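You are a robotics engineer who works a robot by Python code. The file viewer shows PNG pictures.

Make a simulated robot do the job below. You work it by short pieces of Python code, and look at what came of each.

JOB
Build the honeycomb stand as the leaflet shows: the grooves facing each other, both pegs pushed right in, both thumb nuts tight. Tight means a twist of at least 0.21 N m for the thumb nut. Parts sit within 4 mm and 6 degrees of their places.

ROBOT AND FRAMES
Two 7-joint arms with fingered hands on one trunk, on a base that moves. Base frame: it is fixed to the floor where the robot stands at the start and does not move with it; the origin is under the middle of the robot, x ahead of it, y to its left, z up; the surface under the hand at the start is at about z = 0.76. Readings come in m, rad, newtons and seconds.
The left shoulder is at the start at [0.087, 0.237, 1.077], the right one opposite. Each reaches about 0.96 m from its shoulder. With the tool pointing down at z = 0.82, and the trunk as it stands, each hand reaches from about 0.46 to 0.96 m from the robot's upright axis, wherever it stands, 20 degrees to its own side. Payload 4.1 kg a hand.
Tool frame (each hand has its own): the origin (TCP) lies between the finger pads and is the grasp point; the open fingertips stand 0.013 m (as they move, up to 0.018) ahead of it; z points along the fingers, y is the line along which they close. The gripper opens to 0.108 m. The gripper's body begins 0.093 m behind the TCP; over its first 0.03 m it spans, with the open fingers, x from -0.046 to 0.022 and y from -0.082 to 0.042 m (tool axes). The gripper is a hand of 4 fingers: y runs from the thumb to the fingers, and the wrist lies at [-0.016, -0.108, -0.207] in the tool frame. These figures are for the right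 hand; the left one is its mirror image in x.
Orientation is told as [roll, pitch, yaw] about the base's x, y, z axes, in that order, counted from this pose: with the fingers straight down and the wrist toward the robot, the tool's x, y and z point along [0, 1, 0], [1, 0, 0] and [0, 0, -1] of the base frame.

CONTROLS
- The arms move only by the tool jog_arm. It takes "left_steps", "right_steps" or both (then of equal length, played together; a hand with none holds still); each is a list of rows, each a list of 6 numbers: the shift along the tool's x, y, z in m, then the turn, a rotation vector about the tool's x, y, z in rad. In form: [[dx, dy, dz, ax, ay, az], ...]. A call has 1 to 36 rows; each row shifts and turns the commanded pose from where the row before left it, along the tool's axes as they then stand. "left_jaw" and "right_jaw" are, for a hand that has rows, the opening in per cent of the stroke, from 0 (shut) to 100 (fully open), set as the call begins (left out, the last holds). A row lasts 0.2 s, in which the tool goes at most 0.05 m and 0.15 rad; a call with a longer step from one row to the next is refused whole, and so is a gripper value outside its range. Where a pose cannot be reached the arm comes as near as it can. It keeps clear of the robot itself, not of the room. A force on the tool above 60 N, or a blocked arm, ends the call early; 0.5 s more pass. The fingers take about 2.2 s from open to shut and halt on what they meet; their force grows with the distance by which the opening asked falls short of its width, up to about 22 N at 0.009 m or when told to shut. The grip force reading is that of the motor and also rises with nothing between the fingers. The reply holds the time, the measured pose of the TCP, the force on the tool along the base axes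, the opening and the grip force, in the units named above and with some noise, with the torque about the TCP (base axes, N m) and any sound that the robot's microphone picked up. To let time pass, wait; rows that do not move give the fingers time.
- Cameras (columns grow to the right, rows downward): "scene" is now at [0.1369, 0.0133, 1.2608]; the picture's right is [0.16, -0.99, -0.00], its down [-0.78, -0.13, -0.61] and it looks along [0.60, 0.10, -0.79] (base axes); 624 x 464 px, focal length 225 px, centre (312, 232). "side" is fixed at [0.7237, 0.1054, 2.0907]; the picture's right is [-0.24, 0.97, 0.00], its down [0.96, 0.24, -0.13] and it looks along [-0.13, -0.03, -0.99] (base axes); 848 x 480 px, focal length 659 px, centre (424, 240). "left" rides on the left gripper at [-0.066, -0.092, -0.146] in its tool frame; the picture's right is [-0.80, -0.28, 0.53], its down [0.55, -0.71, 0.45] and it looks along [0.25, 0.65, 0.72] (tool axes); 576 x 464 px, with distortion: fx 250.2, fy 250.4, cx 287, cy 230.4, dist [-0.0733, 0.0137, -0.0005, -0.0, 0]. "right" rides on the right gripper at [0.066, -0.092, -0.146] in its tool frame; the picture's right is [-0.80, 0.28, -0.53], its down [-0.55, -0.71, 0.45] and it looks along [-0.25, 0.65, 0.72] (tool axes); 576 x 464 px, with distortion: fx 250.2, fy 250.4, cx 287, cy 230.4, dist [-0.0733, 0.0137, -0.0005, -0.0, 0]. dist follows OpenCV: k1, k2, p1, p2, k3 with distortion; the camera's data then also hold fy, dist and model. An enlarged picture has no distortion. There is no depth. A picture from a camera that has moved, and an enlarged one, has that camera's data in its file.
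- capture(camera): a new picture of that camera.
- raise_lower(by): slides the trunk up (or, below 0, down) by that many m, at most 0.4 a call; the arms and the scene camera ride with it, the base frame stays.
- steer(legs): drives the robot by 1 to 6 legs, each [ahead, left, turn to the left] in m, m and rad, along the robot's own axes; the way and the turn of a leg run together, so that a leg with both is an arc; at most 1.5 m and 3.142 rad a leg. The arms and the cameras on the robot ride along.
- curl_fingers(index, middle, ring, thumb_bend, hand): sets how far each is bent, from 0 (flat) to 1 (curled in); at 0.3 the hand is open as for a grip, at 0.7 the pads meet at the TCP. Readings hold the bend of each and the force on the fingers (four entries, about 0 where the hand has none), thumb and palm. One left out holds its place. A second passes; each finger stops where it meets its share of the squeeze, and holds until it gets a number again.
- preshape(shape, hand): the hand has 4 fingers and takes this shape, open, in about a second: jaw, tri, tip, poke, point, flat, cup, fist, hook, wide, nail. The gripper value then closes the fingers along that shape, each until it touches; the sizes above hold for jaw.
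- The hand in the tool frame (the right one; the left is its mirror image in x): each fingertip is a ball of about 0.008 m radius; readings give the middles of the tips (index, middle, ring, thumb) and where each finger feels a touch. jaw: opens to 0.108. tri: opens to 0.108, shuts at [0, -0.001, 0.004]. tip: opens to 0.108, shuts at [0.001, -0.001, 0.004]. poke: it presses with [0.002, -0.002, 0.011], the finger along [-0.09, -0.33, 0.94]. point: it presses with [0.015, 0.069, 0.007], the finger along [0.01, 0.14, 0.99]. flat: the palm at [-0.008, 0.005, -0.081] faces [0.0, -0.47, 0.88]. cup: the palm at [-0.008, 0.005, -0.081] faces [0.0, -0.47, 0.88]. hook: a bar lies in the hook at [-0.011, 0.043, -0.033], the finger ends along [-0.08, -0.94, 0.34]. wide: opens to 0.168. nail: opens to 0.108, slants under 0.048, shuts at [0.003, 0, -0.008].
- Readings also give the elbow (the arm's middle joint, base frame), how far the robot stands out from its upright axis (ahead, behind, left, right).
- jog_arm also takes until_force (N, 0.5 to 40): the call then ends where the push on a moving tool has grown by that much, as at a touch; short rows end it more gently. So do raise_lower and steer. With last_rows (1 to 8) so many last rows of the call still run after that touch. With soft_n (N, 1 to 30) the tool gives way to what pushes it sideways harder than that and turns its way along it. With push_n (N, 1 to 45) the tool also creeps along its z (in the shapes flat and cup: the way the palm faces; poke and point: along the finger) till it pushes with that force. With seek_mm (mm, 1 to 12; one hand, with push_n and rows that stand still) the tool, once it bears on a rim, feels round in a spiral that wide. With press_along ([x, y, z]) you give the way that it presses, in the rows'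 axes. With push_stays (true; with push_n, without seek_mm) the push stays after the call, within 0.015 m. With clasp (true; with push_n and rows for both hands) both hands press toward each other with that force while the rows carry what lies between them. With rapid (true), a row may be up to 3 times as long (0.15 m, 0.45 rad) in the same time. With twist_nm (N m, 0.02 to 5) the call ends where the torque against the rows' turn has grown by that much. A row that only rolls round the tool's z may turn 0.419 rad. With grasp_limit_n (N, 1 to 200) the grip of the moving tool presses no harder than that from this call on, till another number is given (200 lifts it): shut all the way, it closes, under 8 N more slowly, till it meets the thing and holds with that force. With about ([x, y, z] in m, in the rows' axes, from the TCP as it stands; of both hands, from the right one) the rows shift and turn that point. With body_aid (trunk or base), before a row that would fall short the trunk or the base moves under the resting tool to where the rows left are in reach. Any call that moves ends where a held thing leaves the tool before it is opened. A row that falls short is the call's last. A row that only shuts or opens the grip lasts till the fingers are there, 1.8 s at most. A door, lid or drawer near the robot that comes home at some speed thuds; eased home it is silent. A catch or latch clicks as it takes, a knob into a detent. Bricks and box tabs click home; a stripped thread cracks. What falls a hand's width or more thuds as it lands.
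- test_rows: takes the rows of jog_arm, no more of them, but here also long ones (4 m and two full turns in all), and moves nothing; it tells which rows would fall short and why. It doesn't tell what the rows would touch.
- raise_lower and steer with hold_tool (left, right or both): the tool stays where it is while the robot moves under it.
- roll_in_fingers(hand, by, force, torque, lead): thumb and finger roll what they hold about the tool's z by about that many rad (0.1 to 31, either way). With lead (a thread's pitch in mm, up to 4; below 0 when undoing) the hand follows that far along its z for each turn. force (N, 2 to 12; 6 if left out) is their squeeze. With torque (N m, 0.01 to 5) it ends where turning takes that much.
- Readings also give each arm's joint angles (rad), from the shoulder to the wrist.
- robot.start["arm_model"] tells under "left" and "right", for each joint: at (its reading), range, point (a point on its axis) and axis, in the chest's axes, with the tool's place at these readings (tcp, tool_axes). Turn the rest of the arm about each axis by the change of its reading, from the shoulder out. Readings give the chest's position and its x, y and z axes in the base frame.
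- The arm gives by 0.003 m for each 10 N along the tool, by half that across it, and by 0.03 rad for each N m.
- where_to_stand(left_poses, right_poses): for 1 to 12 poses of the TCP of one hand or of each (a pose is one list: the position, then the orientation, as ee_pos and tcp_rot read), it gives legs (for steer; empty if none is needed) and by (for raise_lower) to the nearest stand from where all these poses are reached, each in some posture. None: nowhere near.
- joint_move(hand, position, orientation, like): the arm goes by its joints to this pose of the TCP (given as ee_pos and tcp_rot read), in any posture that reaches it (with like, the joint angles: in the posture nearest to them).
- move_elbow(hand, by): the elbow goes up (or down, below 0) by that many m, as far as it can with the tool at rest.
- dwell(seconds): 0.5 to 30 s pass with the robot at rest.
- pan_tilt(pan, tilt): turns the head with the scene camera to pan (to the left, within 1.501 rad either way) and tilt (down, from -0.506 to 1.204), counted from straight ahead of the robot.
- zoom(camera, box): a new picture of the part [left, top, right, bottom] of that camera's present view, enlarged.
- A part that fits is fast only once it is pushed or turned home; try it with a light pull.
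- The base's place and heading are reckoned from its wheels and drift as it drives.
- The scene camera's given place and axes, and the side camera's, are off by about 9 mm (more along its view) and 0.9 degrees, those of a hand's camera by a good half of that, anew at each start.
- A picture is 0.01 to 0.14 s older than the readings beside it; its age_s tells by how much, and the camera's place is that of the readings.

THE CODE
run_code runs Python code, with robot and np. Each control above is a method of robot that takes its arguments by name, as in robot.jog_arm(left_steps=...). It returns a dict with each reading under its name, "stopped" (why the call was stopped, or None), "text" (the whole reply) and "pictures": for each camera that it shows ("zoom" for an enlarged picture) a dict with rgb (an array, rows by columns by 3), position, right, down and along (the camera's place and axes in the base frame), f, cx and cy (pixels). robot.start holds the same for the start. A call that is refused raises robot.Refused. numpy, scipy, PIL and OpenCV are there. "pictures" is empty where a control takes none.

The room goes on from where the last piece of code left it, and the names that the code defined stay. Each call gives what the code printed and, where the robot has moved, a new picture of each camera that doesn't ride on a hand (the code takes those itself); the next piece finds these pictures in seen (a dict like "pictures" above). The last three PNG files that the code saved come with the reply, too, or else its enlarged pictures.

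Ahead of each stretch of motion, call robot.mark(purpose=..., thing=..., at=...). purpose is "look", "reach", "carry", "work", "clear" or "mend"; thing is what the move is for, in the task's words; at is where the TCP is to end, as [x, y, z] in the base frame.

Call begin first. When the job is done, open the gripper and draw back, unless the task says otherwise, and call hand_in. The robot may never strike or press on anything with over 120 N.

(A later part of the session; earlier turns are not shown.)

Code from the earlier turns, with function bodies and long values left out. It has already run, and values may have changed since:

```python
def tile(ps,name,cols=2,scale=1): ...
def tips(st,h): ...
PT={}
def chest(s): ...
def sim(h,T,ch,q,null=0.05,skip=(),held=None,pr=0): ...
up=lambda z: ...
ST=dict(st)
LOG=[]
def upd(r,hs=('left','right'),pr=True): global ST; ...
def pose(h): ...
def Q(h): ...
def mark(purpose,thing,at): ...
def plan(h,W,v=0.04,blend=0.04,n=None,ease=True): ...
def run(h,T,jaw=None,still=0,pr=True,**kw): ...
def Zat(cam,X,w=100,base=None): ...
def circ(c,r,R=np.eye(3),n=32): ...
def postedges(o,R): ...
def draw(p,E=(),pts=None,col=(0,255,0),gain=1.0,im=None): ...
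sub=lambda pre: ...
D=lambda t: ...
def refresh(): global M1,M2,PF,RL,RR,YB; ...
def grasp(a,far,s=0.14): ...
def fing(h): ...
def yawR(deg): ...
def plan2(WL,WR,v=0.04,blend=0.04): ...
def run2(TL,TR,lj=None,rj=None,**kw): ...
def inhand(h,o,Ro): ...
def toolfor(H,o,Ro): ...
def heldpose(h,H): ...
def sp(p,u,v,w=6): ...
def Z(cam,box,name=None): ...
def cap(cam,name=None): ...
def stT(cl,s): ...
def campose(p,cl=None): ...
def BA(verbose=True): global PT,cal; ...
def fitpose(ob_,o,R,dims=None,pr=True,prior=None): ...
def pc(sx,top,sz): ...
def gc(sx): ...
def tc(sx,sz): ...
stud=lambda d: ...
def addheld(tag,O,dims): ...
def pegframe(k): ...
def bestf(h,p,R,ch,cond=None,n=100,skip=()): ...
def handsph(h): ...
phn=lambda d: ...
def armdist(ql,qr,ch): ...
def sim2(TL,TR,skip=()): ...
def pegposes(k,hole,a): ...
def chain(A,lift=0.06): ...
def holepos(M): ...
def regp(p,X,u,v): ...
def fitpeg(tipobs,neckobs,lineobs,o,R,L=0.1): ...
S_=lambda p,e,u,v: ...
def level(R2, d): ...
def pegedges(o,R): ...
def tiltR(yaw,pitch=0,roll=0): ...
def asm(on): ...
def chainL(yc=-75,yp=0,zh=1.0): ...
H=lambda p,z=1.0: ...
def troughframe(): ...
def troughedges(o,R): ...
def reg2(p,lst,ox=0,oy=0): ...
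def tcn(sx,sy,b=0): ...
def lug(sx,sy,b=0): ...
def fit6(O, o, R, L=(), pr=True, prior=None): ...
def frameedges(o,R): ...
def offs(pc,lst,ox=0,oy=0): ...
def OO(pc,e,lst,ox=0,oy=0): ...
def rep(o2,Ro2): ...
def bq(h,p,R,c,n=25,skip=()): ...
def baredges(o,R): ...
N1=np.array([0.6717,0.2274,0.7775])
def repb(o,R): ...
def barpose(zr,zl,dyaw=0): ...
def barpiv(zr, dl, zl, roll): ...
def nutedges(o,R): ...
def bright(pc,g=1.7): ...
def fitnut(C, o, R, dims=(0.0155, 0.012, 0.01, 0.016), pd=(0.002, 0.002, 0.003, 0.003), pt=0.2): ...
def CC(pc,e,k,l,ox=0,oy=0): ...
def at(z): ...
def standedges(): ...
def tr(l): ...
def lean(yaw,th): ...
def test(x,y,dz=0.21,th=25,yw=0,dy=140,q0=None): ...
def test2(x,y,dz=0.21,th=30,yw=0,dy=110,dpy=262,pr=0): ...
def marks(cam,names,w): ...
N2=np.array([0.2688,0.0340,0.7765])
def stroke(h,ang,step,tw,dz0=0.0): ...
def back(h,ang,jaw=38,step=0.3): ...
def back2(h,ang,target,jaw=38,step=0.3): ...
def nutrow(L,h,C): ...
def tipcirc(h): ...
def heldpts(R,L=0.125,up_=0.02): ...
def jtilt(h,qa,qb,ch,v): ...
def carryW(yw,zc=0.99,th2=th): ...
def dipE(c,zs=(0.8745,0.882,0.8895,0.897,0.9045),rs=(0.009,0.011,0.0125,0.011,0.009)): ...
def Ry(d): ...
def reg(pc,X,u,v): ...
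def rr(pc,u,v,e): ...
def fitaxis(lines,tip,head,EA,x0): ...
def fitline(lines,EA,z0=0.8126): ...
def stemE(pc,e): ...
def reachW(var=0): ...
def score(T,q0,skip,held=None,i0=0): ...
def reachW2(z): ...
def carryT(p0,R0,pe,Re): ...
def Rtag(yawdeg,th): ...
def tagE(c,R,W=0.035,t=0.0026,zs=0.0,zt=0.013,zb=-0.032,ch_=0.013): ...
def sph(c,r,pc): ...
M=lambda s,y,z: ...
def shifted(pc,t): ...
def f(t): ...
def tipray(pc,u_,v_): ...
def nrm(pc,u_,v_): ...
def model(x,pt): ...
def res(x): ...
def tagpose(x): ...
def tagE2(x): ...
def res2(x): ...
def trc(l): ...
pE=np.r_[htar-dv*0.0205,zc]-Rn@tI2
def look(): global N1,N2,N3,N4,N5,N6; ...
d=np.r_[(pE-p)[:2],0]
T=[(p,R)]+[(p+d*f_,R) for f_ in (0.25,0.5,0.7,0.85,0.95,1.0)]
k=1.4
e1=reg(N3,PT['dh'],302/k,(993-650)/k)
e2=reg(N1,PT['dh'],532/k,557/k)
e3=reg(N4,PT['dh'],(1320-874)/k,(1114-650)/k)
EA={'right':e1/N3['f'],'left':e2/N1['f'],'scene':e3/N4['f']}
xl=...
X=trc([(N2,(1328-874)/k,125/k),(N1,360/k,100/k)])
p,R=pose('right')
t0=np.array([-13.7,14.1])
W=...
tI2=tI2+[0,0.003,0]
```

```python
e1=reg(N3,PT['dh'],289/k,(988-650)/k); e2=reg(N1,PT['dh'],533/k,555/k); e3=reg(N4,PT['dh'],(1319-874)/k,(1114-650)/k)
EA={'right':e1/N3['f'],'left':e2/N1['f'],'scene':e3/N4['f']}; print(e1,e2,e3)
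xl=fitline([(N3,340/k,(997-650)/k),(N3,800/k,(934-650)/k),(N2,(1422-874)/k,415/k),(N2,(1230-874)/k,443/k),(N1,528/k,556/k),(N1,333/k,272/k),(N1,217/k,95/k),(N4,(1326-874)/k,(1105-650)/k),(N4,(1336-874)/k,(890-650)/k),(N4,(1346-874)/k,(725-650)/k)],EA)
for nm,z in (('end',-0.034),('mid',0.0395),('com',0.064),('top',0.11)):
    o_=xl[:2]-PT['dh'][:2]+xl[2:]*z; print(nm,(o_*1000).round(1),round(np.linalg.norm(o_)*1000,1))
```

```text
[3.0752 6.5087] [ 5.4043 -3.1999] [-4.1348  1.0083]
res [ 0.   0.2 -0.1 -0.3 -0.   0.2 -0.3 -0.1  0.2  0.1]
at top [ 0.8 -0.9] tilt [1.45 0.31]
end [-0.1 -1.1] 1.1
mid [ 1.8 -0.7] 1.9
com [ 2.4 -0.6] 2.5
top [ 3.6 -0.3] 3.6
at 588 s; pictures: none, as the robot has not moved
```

```python
p,R=pose('right')
mark('clear','honey dipper',p+[-0.012,0.010,0.004])
r=run('right',[(p,R),(p+[-0.003,0,0],R),(p+[-0.008,0.004,0.001],R),(p+[-0.012,0.010,0.002],R)],still=4); look()
```

```text
t 589.9 stopped: None
  right [0.4134, 0.172, 0.9243] [-0.433, 0.001, 1.675] F [0.4, -0.3, -0.3] T [-0.01, -0.01, 0.0] w 0.0948 0.0 q [ 1.57  0.77 -2.18  2.09 -0.2  -0.39  1.15] elb [0.3519, -0.2087, 1.3276]
  | right joints allow a turn about the tool's z of: [2.618, -2.269]
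tip [-25.   10.  107.8]
at 590 s; pictures: scene, side, t.png
```

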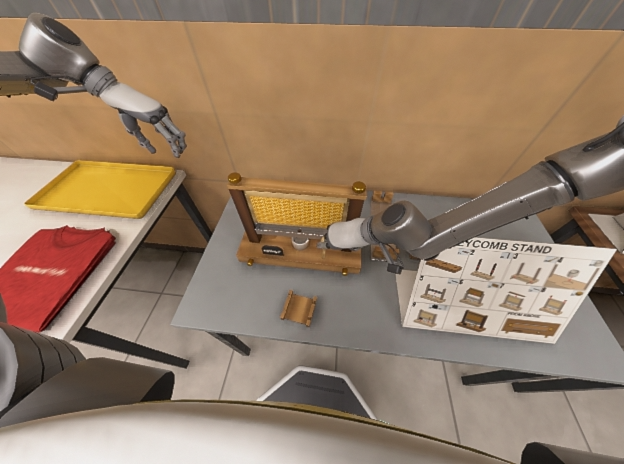

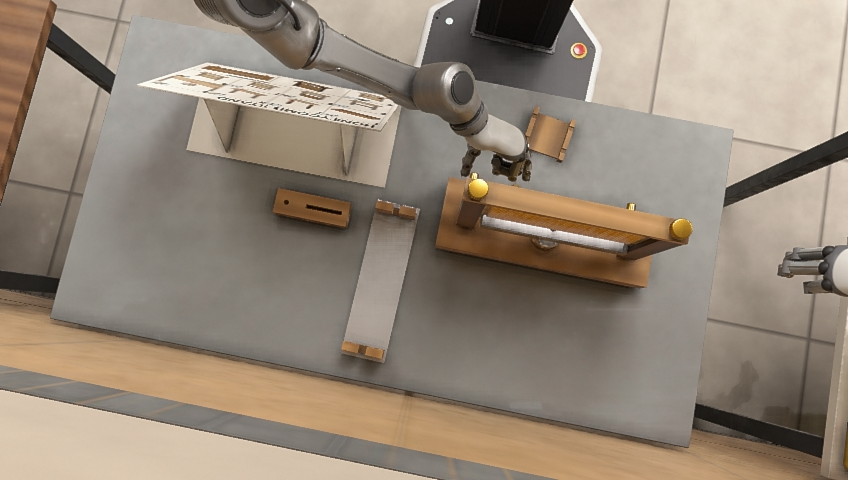

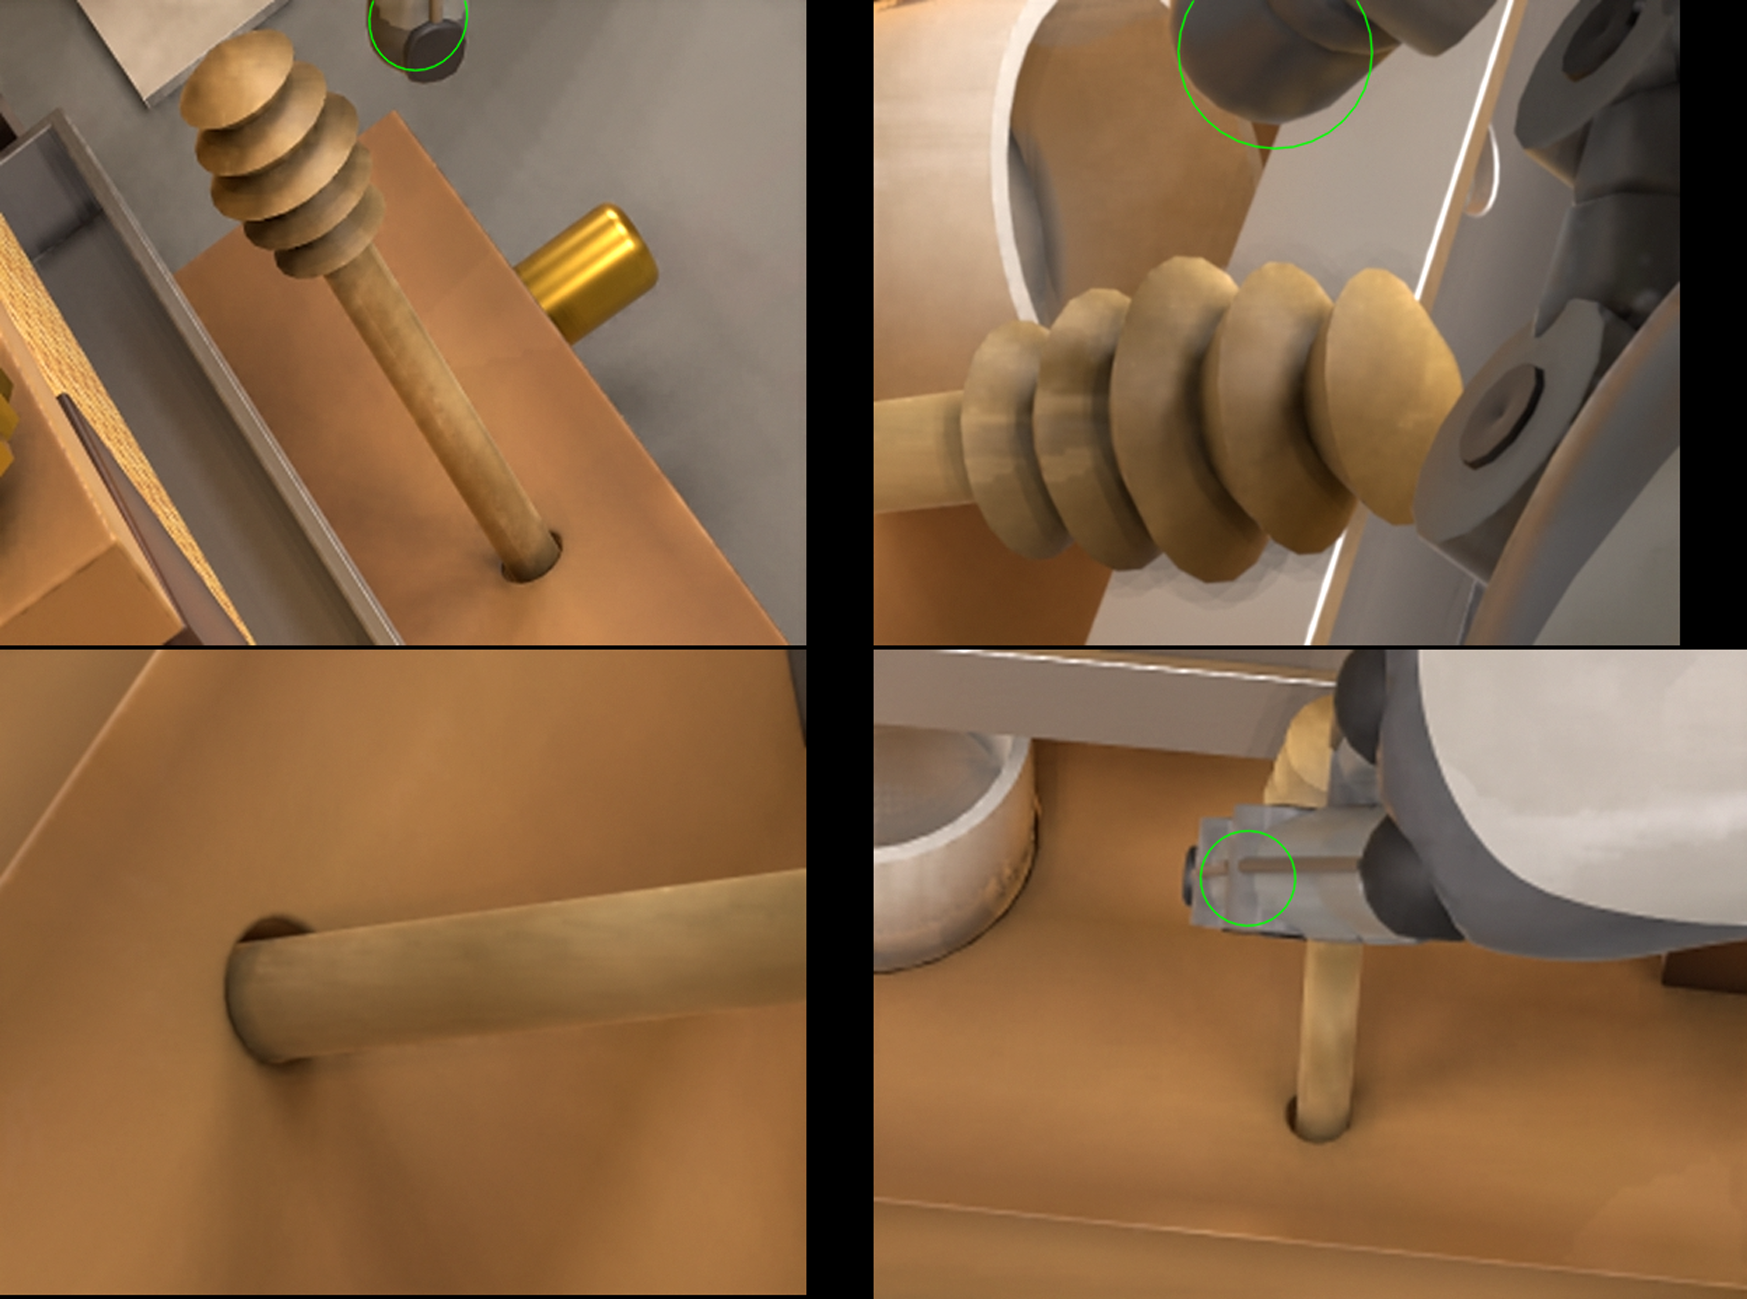

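```python
e1=reg(N3,PT['dh'],279/k,(989-650)/k); e2=reg(N1,PT['dh'],532/k,556/k); e3=reg(N4,PT['dh'],(1319-874)/k,(1114-650)/k)
EA={'right':e1/N3['f'],'left':e2/N1['f'],'scene':e3/N4['f']}
xl=fitline([(N3,340/k,(993-650)/k),(N3,800/k,(934-650)/k),(N2,(1390-874)/k,396/k),(N2,(1197-874)/k,419/k),(N1,530/k,555/k),(N1,348/k,261/k),(N1,237/k,79/k),(N4,(1325-874)/k,(1105-650)/k),(N4,(1332-874)/k,(950-650)/k)],EA)
N1a=N1
upd(robot.dwell(seconds=2.0),('right',)); N1=Zat('left',PT['dh']+[0,0,0.055],50)
tile([N1a,N1],'t.png',2,1.4)
```

```text
res [-0.1  0.1 -0.2 -0.2 -0.1 -0.  -0.2 -0.2  0.5]
at top [ 0.3 -0.7] tilt [-0.33 -0.26]
t 592.1 stopped: None
  right [0.4134, 0.1719, 0.9243] [-0.433, 0.001, 1.675] F [-0.1, 0.5, -0.3] T [0.01, 0.03, 0.0] w 0.0948 0.0 q [ 1.57  0.77 -2.18  2.09 -0.2  -0.39  1.15] elb [0.3519, -0.2087, 1.3276]
at 592 s; pictures: scene, side, t.png
```

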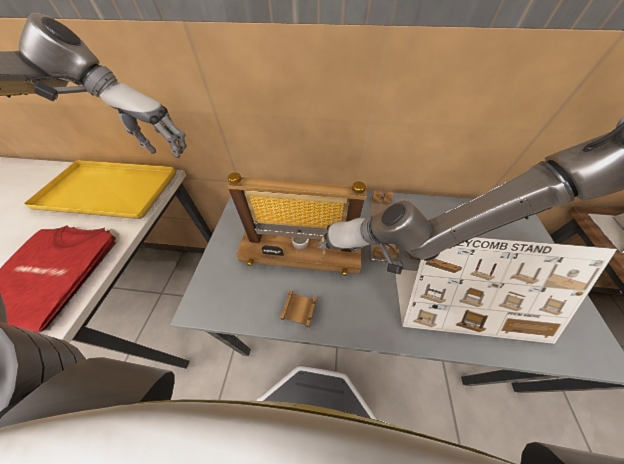

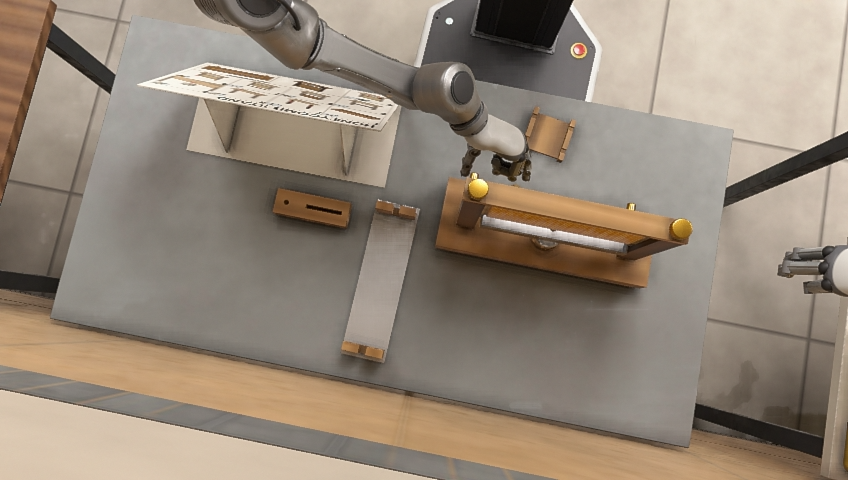

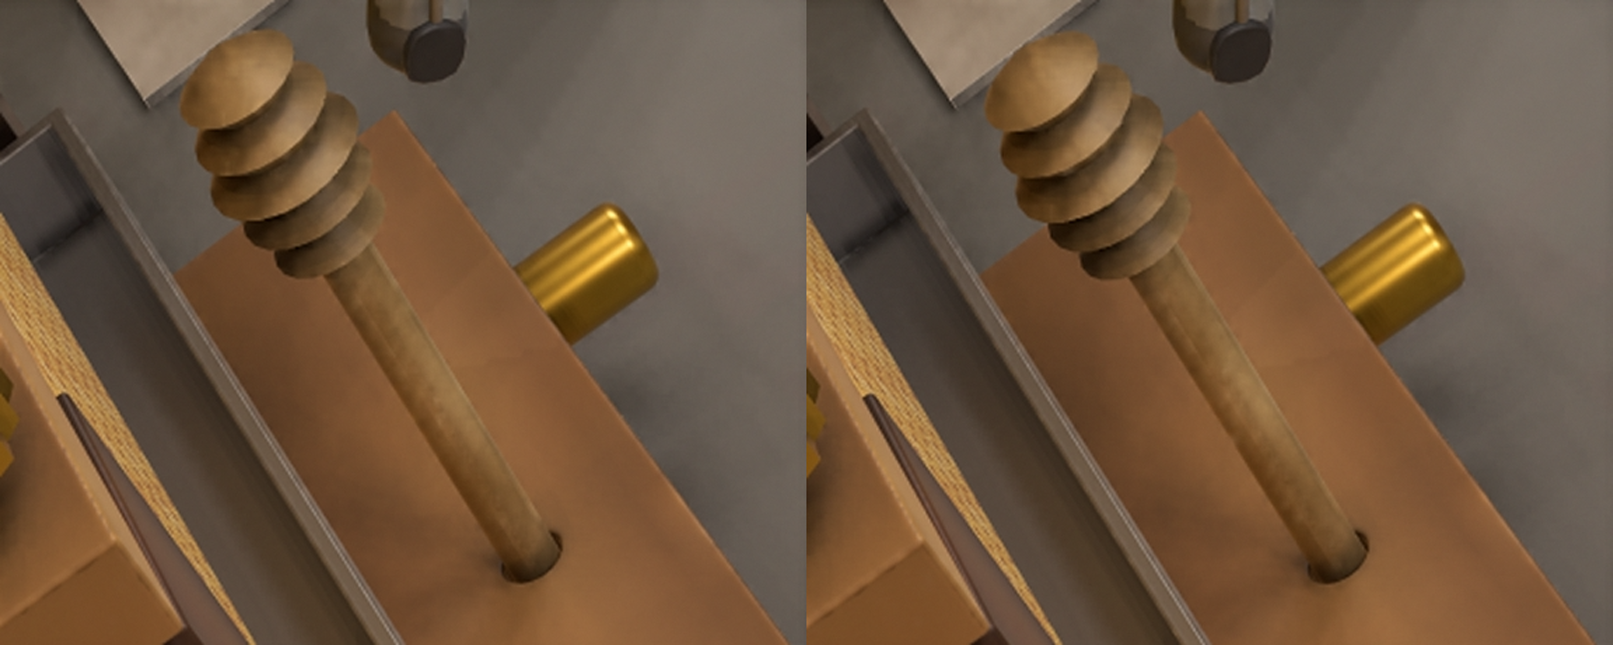

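```python
p,R=pose('right'); PKR=np.array([0.345,0.09,1.07])
Tr=plan('right',[(p+[-0.035,0,0.04],R),(PKR,lean(100,22))],0.04,0.03)
ch=chest(ST); q,i=sim('right',Tr,ch,Q('right'),null=0,skip=('dipper',)); print(i)
mark('clear','honey dipper',PKR)
r=run('right',Tr,still=2)
N1=Zat('left',PT['dh']+[0,0,0.055],50); F1=Z('scene',[215,160,385,290]); F2=Zat('scene',PT['dh']+[0,0,0.055],50); F3=Zat('left',[0.44,0.31,0.88],150)
tile([F1,stemE(F2,EA['scene']*0),stemE(N1,EA['left']),F3],'t.png',2,1.3)
tile([robot.start['pictures']['side'],cap('side')],'t2.png',1)
print(ST['left_gripper_width'],ST['right_gripper_width'],tips(ST,'left').round(3),tips(ST,'right').round(3))
print([ (L['time'],l) for L in LOG if 'text' in L and L.get('time',0)>500 for l in L['text'].split('\n') if 'sound' in l.lower() or 'hear' in l.lower()])
```

```text
{'n': 8, 'bad': [], 'clear': (0.034, 'comb', 20, 0), 'margin': 0.08, 'held': (9,)}
t 594.2 stopped: None
  right [0.3446, 0.0914, 1.0695] [-0.392, -0.002, 1.745] F [-0.6, 0.2, -1.0] T [0.01, 0.0, -0.01] w 0.0948 0.0 q [ 2.01  1.15 -2.4   2.46 -0.12 -0.18  1.09] elb [0.2511, -0.2951, 1.4706]
  | right joints allow a turn about the tool's z of: [0.524, -2.793]
0.0534 0.0948 [[0.497 0.611 1.126]
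 [0.515 0.614 1.128]
 [0.529 0.657 1.192]
 [0.503 0.682 1.13 ]] [[0.336 0.146 1.066]
 [0.335 0.086 1.121]
 [0.348 0.083 1.136]
 [0.362 0.039 1.069]]
[]
at 594 s; pictures: scene, side, t.png, t2.png
```

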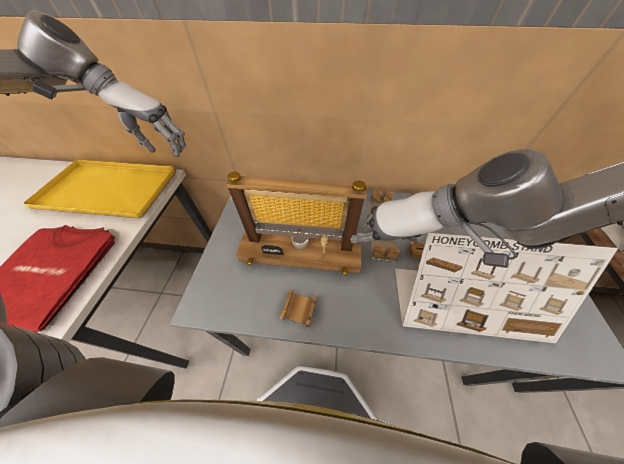

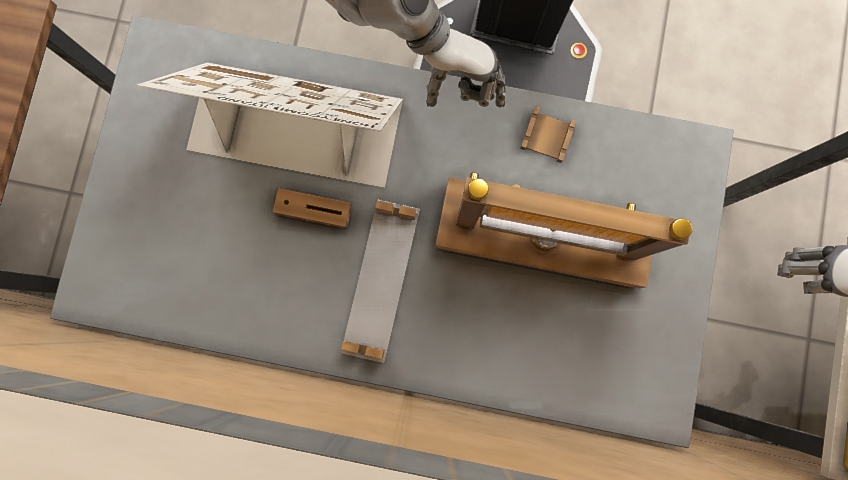

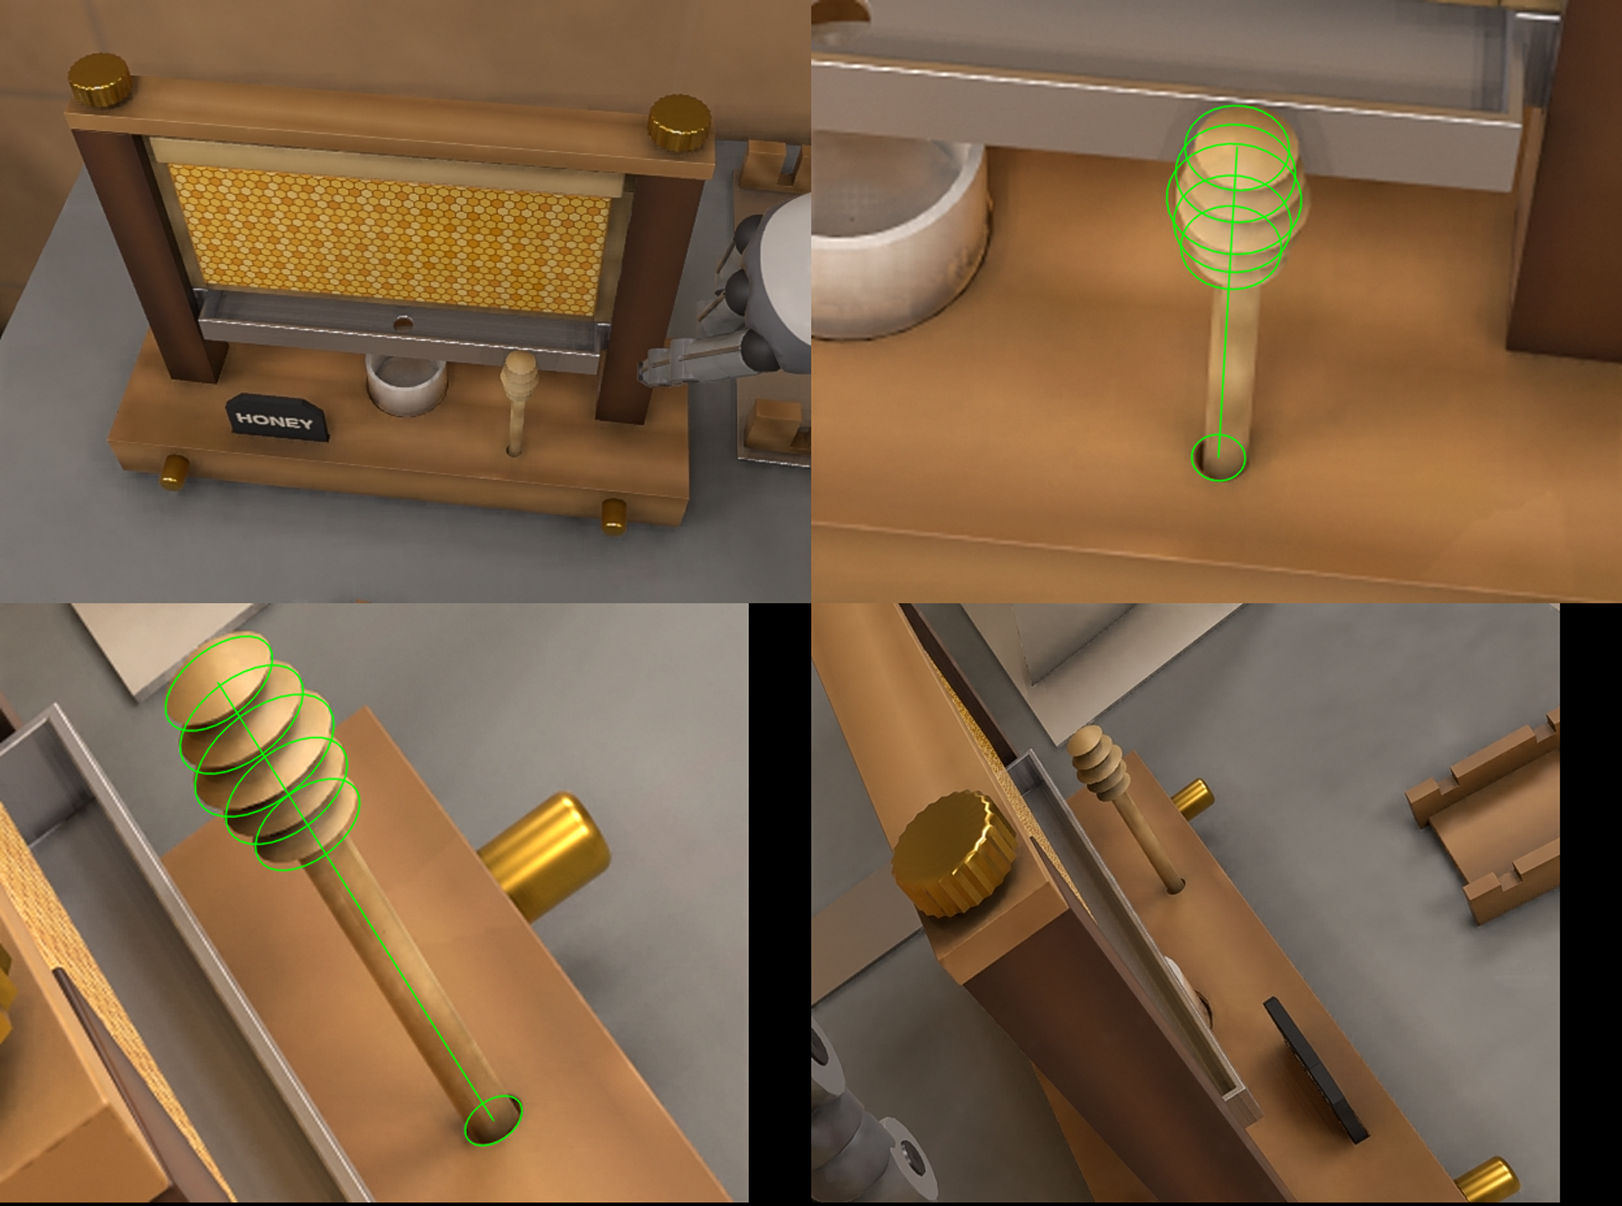

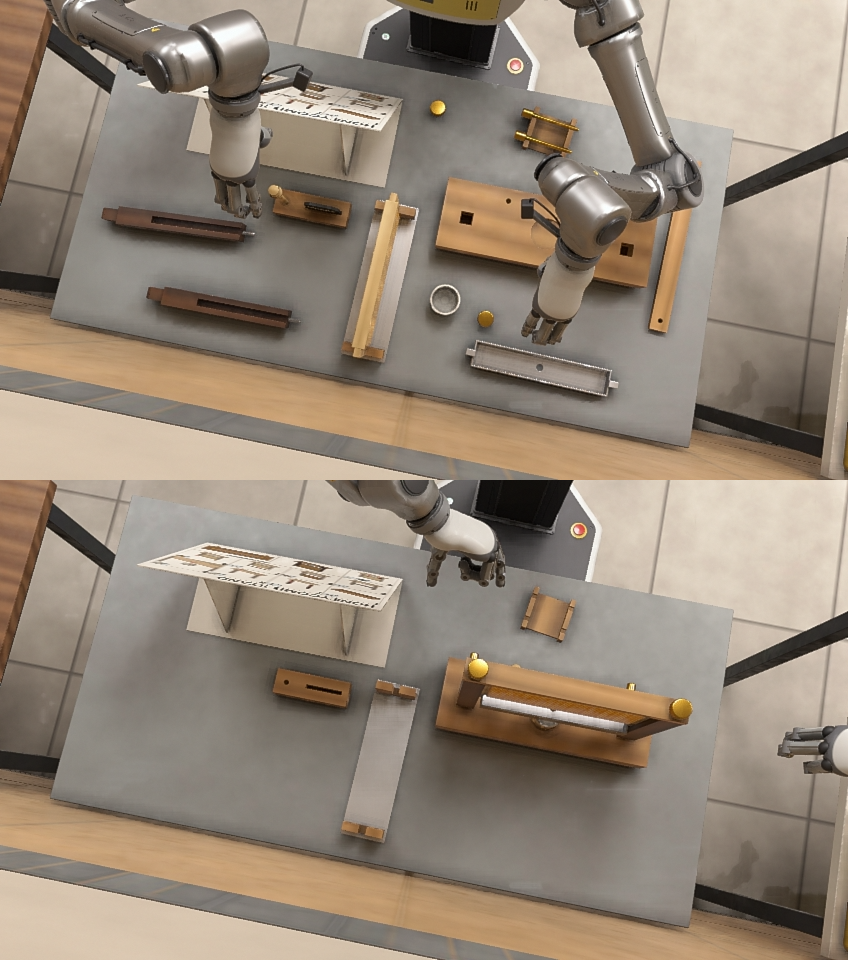

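Request:
hand_in()

```text
Handed in.
```

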